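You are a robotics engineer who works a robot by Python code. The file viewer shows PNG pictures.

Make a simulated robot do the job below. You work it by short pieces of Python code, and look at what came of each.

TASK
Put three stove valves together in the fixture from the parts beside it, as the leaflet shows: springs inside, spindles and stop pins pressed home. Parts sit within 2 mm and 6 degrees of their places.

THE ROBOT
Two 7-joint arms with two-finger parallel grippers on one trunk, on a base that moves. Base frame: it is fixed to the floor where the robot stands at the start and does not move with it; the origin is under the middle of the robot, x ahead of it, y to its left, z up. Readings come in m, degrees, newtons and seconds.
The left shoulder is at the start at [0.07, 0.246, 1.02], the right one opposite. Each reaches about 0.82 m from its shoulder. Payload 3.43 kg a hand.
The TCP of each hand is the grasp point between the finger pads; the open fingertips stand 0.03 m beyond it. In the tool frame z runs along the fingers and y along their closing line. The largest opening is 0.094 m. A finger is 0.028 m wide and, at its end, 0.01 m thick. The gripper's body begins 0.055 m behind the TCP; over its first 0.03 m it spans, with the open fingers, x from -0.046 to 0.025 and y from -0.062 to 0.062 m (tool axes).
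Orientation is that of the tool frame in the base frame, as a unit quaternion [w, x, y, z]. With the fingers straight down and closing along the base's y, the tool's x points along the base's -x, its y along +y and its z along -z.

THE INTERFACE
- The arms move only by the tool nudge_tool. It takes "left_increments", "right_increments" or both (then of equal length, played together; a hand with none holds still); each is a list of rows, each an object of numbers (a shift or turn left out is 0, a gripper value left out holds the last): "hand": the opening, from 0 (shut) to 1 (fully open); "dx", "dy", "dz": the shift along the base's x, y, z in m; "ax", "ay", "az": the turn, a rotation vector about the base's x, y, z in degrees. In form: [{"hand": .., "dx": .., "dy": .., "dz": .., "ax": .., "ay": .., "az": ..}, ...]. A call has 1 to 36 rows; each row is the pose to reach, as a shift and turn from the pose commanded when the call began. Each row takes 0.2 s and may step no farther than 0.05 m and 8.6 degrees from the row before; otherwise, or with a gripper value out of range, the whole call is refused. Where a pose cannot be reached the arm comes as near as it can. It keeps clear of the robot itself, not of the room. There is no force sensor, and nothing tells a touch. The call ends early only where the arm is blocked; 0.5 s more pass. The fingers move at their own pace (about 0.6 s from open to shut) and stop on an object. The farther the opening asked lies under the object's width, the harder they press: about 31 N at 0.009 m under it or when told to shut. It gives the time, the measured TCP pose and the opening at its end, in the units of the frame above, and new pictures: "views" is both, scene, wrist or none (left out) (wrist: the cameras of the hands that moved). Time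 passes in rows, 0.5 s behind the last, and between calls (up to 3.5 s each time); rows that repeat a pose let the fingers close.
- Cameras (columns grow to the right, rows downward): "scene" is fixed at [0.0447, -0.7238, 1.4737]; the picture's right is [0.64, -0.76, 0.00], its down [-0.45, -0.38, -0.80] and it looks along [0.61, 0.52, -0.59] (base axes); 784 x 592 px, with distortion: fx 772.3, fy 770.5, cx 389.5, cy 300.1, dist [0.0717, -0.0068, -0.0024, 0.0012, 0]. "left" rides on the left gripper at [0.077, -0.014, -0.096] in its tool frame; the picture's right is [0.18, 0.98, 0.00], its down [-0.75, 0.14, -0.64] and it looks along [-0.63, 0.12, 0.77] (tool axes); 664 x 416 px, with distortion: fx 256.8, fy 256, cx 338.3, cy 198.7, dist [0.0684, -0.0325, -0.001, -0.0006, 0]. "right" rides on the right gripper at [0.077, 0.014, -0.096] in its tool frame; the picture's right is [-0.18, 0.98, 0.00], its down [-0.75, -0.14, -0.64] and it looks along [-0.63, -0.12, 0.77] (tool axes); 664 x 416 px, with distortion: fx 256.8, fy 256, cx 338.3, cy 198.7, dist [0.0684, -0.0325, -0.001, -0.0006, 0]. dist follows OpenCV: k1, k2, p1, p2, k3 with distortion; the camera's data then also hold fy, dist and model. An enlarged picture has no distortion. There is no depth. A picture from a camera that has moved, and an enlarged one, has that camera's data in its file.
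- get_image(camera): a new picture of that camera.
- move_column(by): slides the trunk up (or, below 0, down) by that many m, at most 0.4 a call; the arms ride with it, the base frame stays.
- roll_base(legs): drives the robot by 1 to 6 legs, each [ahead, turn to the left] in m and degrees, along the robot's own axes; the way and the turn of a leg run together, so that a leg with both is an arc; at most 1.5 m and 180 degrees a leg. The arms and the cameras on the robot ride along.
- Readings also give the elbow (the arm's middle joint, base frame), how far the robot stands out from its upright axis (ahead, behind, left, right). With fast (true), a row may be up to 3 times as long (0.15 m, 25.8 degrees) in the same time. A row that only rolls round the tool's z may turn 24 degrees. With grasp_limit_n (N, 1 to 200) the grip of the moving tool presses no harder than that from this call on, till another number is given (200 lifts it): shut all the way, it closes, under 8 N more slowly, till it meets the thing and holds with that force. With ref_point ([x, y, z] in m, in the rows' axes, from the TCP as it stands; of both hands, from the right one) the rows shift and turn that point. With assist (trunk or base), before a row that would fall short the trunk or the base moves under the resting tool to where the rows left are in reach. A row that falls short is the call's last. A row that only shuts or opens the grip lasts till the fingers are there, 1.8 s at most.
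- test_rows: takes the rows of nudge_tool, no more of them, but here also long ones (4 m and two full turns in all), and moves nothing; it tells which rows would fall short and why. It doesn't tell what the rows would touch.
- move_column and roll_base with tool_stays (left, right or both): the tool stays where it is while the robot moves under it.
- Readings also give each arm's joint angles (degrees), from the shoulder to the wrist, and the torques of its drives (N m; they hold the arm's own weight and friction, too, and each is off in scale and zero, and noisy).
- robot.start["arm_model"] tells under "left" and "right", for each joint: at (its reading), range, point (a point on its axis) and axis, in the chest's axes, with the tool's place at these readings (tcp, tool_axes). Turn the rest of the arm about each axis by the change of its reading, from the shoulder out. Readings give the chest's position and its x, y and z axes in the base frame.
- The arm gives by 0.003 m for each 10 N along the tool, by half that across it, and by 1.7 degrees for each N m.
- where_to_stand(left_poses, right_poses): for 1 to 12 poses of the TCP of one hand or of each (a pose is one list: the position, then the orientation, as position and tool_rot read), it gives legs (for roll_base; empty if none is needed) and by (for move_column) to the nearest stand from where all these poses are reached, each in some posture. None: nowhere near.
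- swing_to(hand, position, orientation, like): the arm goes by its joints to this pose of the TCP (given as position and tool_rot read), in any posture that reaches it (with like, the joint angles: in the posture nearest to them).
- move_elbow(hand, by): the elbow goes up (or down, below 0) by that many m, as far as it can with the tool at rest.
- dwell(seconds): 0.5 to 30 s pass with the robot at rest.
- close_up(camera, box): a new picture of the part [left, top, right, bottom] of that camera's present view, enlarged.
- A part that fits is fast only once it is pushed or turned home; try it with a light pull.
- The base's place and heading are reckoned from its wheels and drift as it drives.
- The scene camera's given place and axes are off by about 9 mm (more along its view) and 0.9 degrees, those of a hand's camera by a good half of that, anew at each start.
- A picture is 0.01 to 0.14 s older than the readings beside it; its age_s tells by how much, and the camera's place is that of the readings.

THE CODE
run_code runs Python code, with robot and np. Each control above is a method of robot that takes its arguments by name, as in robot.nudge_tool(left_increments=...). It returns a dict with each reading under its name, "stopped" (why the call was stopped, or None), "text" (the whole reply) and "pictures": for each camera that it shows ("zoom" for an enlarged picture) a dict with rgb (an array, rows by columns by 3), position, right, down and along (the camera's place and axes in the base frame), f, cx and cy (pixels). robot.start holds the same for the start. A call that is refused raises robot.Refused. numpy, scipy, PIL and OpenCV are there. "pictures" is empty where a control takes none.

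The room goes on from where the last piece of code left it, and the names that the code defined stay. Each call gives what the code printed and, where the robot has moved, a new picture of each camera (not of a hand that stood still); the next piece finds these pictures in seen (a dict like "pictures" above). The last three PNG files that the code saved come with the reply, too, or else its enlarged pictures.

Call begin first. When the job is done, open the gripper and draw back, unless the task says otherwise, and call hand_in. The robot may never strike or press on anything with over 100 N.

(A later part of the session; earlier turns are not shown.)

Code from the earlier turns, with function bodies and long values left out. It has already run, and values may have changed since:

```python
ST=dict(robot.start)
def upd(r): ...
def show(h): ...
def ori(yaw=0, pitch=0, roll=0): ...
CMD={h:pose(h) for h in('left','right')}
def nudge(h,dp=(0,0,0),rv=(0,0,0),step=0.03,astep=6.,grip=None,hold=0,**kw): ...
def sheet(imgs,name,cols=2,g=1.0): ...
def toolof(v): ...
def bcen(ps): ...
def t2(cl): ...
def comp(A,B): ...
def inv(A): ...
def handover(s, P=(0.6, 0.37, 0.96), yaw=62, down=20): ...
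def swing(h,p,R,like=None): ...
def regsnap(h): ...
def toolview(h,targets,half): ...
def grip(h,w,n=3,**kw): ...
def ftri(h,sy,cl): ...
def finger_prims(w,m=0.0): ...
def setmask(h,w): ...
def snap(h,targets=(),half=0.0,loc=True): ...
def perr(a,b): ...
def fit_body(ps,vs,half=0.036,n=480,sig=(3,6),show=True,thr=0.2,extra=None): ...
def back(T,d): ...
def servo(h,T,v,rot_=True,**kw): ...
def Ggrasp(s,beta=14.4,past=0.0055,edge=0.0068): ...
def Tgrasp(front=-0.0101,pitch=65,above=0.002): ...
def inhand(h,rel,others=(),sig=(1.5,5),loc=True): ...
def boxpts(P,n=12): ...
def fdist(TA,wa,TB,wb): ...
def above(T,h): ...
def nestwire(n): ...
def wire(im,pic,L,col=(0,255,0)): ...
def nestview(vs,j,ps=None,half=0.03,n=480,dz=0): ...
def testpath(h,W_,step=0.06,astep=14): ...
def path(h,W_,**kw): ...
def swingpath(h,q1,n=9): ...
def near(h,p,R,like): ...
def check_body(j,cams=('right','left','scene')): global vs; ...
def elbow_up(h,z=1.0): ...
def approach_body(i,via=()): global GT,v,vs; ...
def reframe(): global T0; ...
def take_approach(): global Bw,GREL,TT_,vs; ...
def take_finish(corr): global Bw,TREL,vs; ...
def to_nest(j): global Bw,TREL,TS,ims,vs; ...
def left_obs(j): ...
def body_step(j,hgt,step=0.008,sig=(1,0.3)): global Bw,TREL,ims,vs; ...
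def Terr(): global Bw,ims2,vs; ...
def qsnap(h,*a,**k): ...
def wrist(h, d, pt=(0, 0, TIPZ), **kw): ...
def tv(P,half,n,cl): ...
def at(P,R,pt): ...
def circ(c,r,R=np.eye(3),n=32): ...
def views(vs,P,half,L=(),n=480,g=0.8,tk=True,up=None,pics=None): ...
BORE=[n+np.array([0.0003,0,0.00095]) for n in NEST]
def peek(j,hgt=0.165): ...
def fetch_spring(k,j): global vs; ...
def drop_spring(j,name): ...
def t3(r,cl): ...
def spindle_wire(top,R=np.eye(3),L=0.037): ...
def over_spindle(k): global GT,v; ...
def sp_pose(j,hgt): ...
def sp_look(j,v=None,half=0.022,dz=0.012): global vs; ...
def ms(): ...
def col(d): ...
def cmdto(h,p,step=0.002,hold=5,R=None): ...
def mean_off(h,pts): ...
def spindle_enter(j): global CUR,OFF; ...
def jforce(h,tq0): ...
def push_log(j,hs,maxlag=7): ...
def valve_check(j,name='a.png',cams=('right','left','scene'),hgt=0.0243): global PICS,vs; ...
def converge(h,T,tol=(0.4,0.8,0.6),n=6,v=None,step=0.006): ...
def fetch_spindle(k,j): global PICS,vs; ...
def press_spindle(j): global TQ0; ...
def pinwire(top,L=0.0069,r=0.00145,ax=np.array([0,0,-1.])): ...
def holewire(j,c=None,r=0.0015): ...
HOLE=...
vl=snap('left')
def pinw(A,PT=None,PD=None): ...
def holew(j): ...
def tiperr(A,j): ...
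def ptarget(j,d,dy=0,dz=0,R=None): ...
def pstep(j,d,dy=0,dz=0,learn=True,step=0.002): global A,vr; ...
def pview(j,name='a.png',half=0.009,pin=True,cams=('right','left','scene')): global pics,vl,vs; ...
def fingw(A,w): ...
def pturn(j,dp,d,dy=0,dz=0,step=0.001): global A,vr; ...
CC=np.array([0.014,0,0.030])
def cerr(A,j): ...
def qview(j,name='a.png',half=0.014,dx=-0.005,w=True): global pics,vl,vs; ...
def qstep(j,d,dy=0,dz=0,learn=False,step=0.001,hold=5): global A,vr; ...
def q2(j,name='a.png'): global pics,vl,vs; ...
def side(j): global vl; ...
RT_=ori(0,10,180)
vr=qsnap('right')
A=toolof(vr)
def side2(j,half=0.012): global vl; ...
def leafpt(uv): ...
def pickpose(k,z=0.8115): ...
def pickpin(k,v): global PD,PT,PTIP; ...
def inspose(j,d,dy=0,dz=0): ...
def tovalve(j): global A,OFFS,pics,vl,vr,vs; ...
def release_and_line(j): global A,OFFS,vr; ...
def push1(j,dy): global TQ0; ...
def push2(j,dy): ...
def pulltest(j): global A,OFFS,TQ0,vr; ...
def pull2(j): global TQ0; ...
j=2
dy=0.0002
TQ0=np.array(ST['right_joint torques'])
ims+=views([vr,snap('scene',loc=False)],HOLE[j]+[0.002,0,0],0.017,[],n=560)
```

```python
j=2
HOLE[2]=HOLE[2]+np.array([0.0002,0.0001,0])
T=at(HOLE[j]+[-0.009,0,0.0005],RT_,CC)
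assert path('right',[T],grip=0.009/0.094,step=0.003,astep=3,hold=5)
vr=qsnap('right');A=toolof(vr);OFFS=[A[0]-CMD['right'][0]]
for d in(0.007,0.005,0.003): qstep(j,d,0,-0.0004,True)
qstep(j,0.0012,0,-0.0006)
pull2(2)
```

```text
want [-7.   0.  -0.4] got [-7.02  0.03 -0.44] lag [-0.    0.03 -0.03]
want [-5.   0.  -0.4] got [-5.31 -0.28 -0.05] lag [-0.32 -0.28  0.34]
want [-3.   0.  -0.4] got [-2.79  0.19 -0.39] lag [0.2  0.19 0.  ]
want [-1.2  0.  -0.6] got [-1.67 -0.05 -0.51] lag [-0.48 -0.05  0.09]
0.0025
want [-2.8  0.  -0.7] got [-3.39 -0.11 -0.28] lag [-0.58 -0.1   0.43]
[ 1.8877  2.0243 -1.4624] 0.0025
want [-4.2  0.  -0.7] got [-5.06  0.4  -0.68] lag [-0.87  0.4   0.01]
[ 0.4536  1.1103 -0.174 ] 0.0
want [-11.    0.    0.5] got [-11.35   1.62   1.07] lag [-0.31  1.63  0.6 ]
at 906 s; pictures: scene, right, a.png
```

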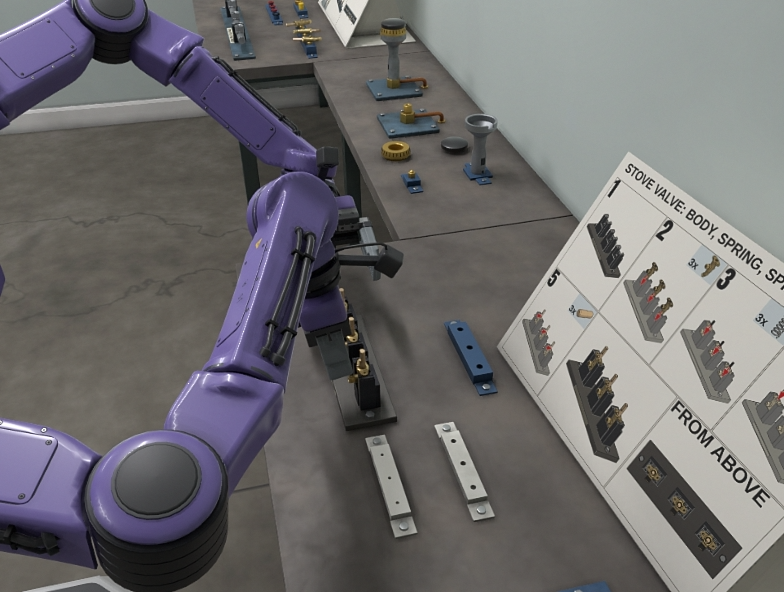

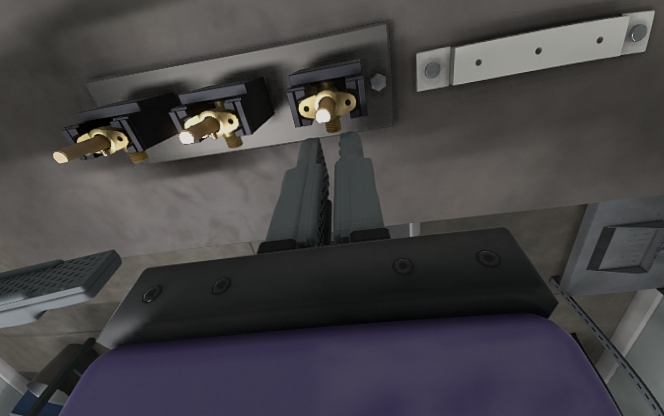

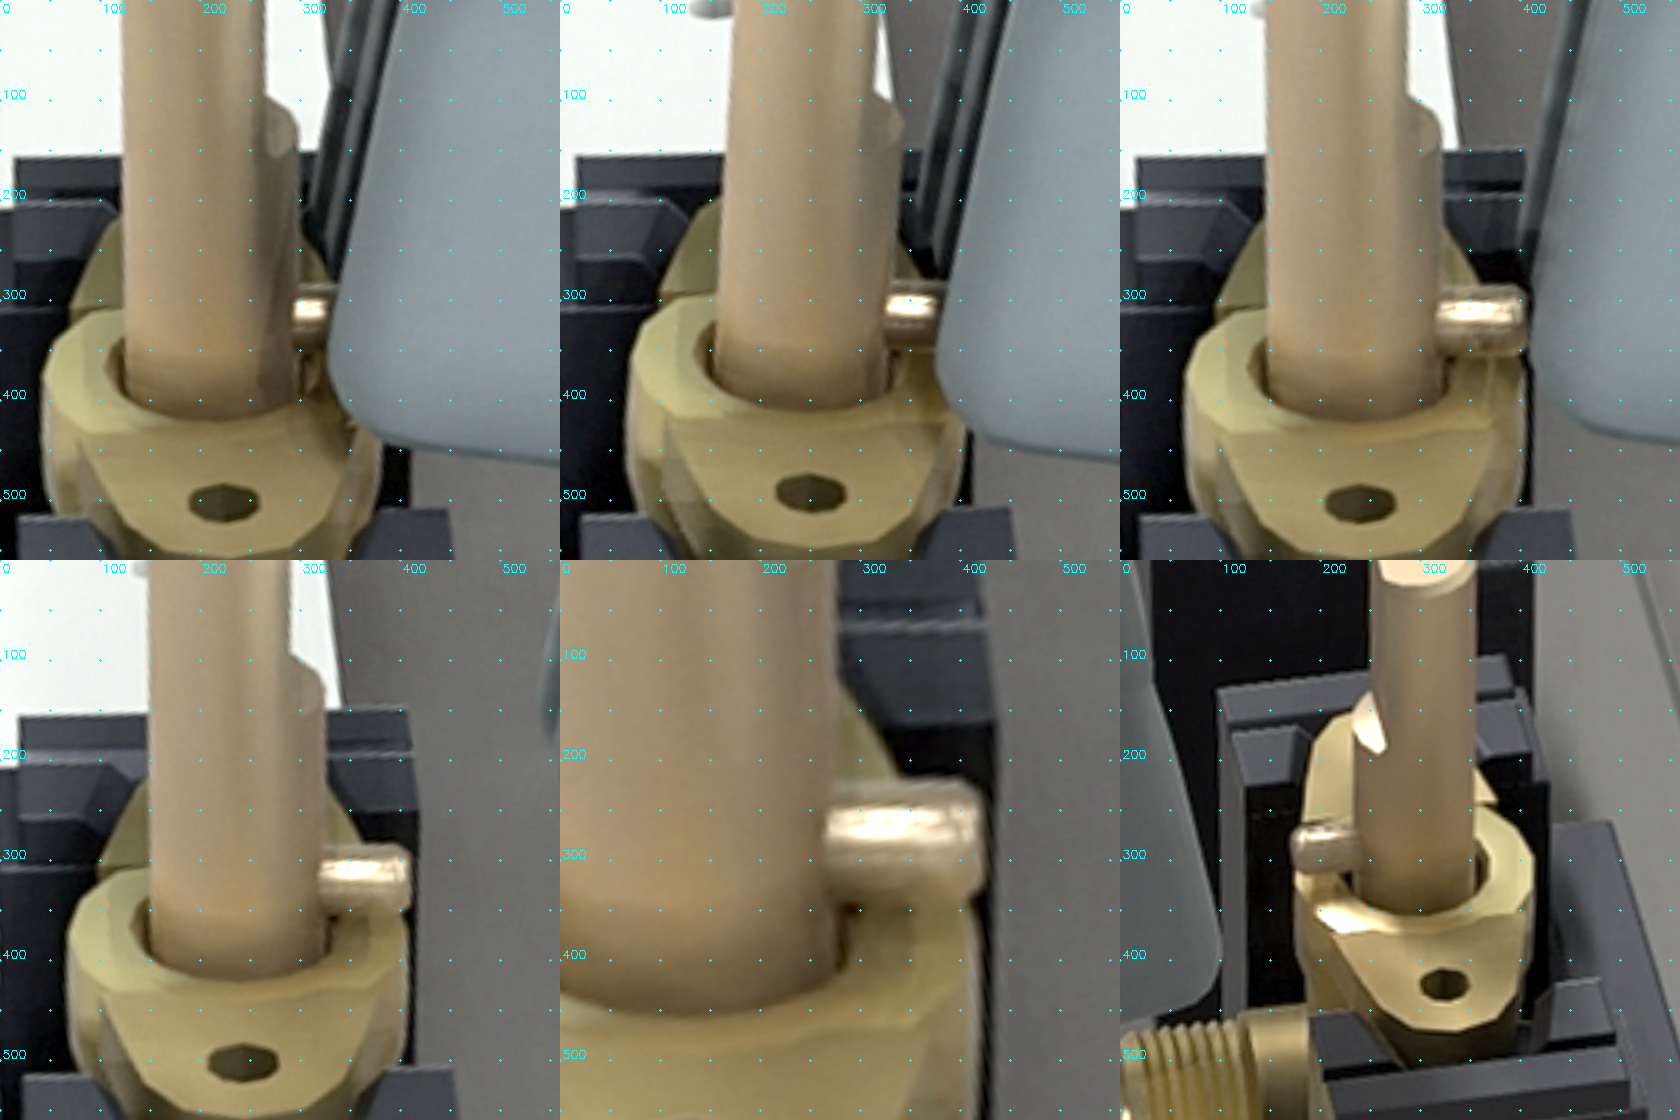

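```python
nudge('right',(-0.02,0,0.035),grip=0.06/0.094)
assert path('left',[([0.58,0.33,0.95],ori(-90,75,180)),([0.58,0.44,0.95],ori(-90,72,180))],hold=3)
ims=[];VV=[]
def finw(j):
    c=BORE[j]+[-0.0003,0,0];Rx=np.array([[0,0,1.],[1,0,0],[0,1,0]])
    return [circ(c,0.0074),circ(c+[0,0,0.0246],0.0037),circ(c+[-0.0075,0,0.0021],0.0015,Rx),circ(c+[0,0.011,0],0.0015),circ(c+[0,-0.011,0],0.0015)]
for j in(2,1,0):
    T=at(BORE[j]+[-0.03,0.012,0.022],ori(0,30,180),CC)
    assert path('right',[T],hold=3)
    v=qsnap('right');ims+=views([v],BORE[j]+[0,0,0.004],0.024,finw(j),n=600)
assert path('right',[([0.48,0.15,0.98],ori(0,30,180)),([0.48,-0.05,1.0],ori(0,30,180))],hold=2)
vl=qsnap('left');vs=snap('scene',loc=False)
for j in(2,1,0): ims+=views([vl],BORE[j]+[0,0,0.006],0.022,finw(j),n=600)
for j in(2,1,0): ims+=views([vs],BORE[j]+[0,0,0.006],0.022,finw(j),n=600)
sheet(ims,'a.png',3)
```

```text
at 917 s; pictures: scene, right, left, a.png
```

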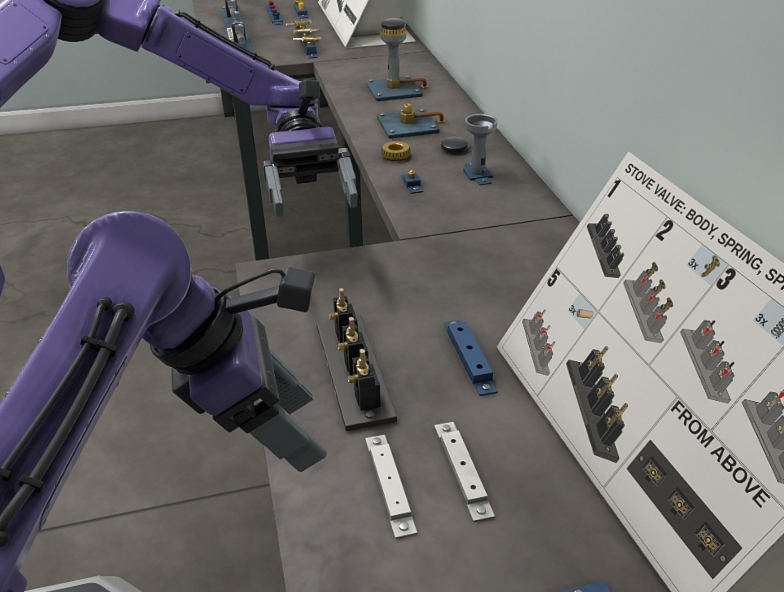

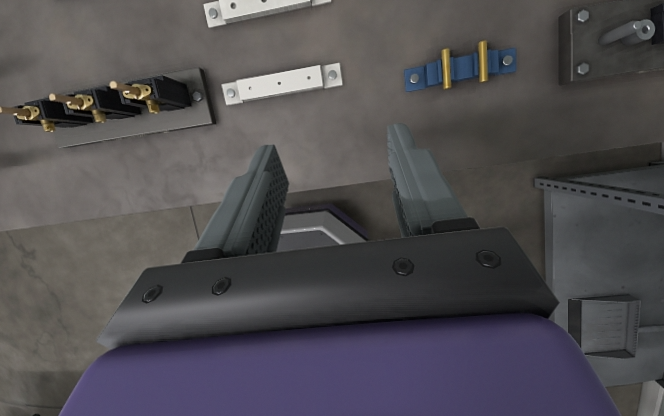

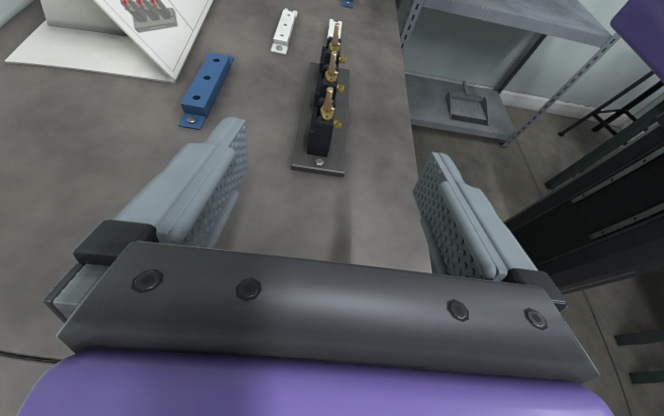

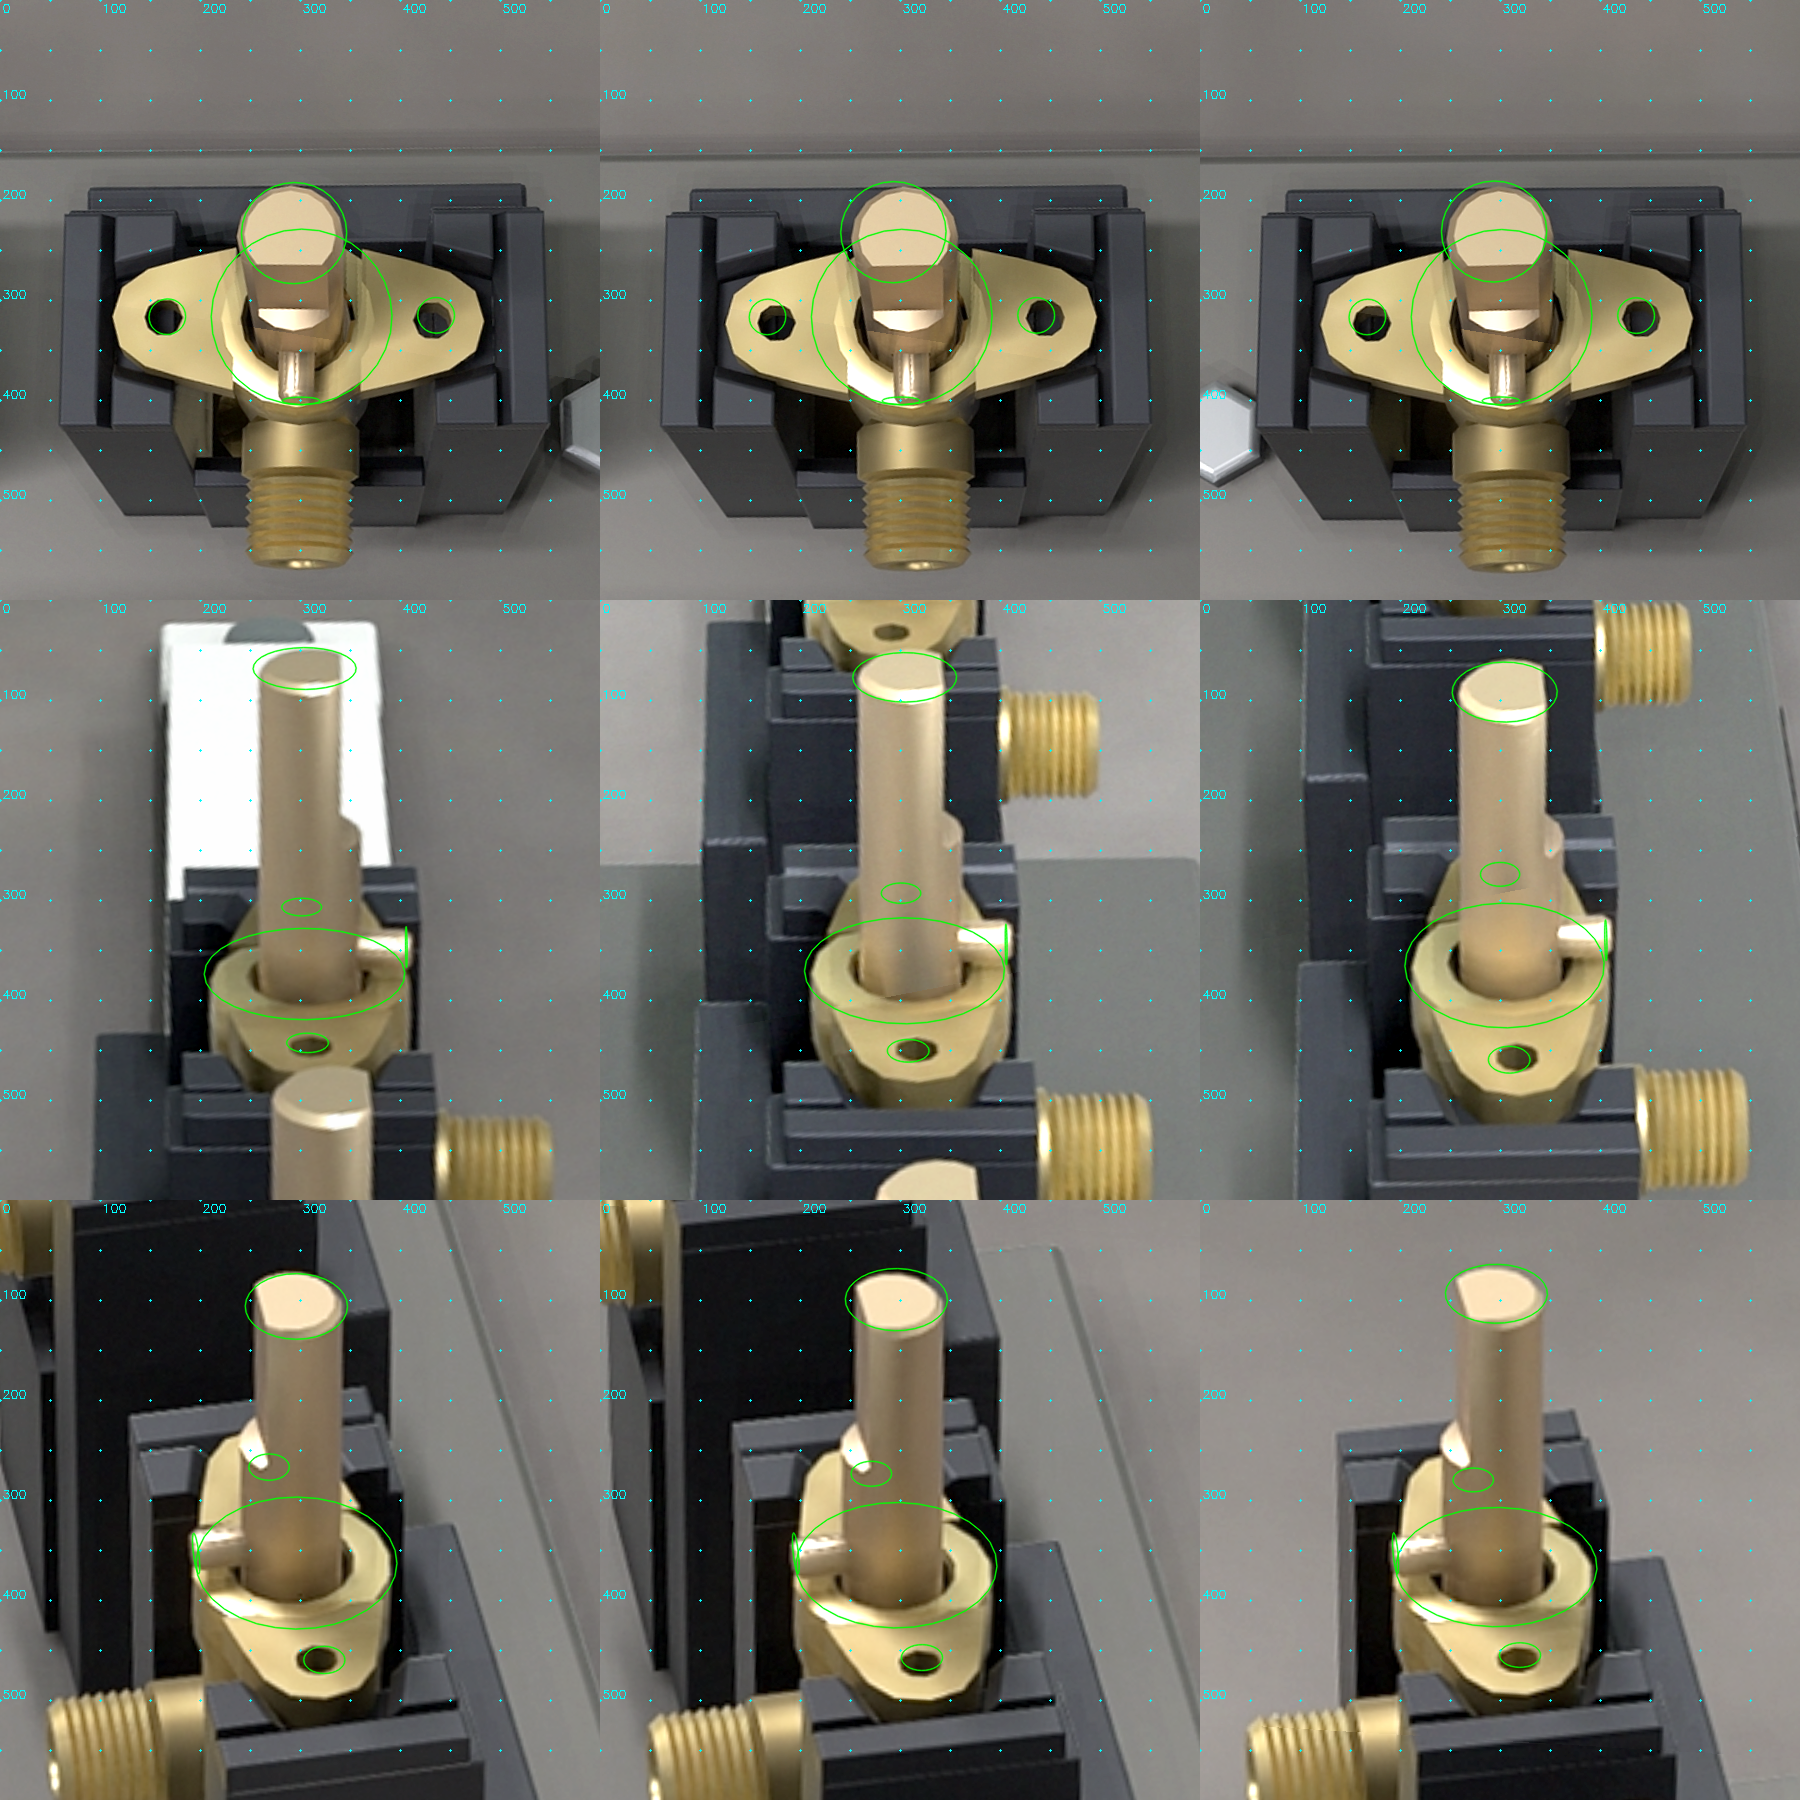

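```python
nudge('right',(-0.03,-0.03,0.04),grip=1.0,hold=3)
assert path('left',[([0.48,0.46,1.02],ori(-90,72,180))],grip=1.0,hold=2)
upd(robot.dwell(seconds=5))
show('left');show('right')
vs=snap('scene',loc=False)
ims=views([vs],BORE[1]+[0,0,-0.01],0.085,sum([finw(j) for j in range(3)],[]),n=900,tk=False)+views([vs],np.array([0.63,0.1,0.82]),0.19,n=900,tk=False)
sheet(ims,'a.png',2)
```

```text
left p [0.4828 0.4613 1.0186] x [ 0.    -0.307  0.952] y [-1. -0.  0.] z [ 0.    -0.952 -0.307] w 0.0943 q [168.9, 60.4, -7.7, 108.8, 36.8, -81.6, 91.3]
right p [ 0.4518 -0.0813  1.04  ] x [0.868 0.    0.497] y [ 0.002 -1.    -0.003] z [ 0.497  0.004 -0.868] w 0.0942 q [80.3, 82.5, 126.7, 139.4, 49.1, 111.4, 17.9]
at 925 s; pictures: scene, right, left, a.png
```

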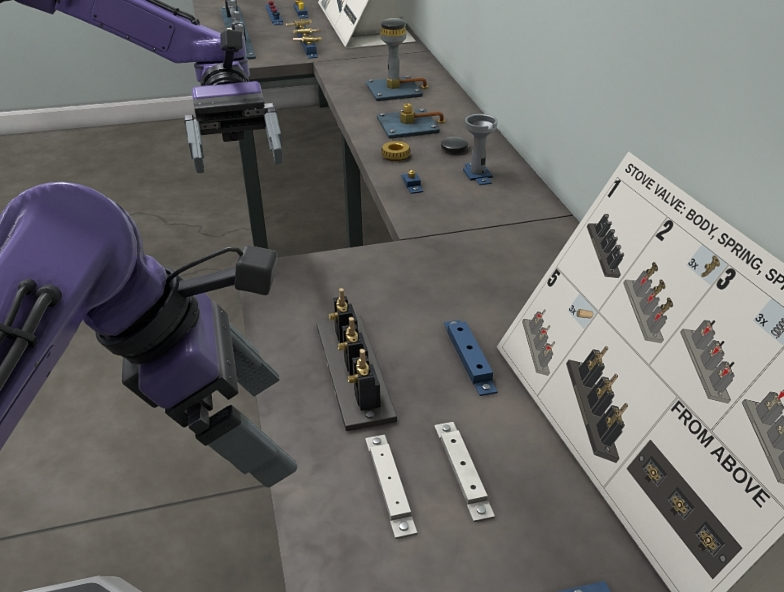

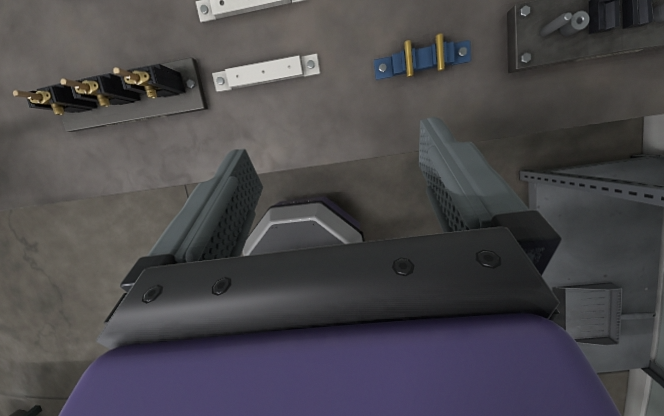

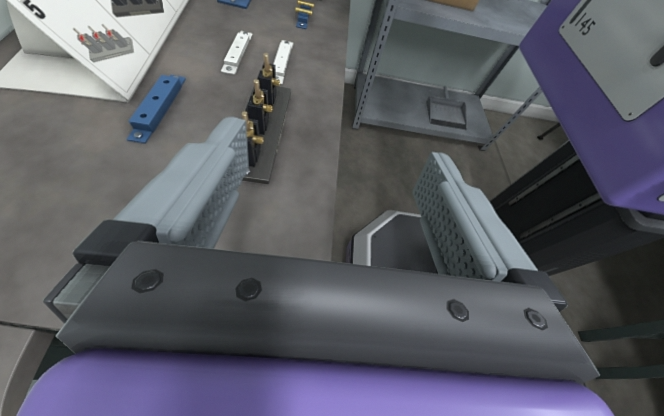

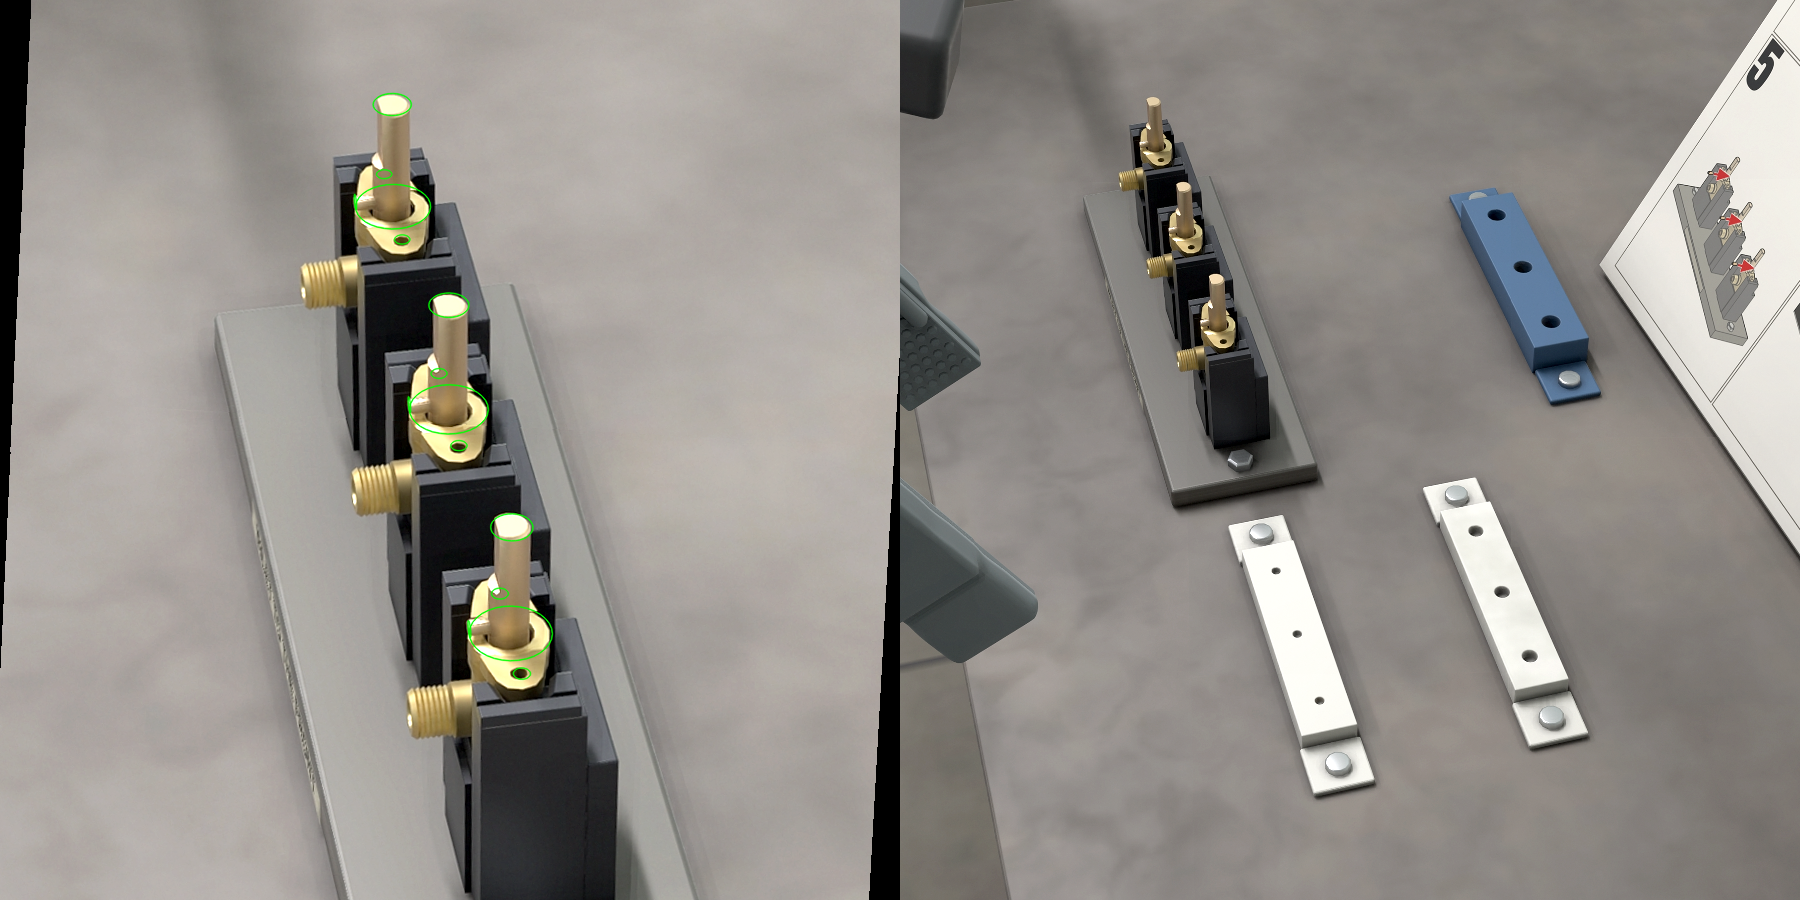

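Request:
hand_in()

```text
Handed in.
```

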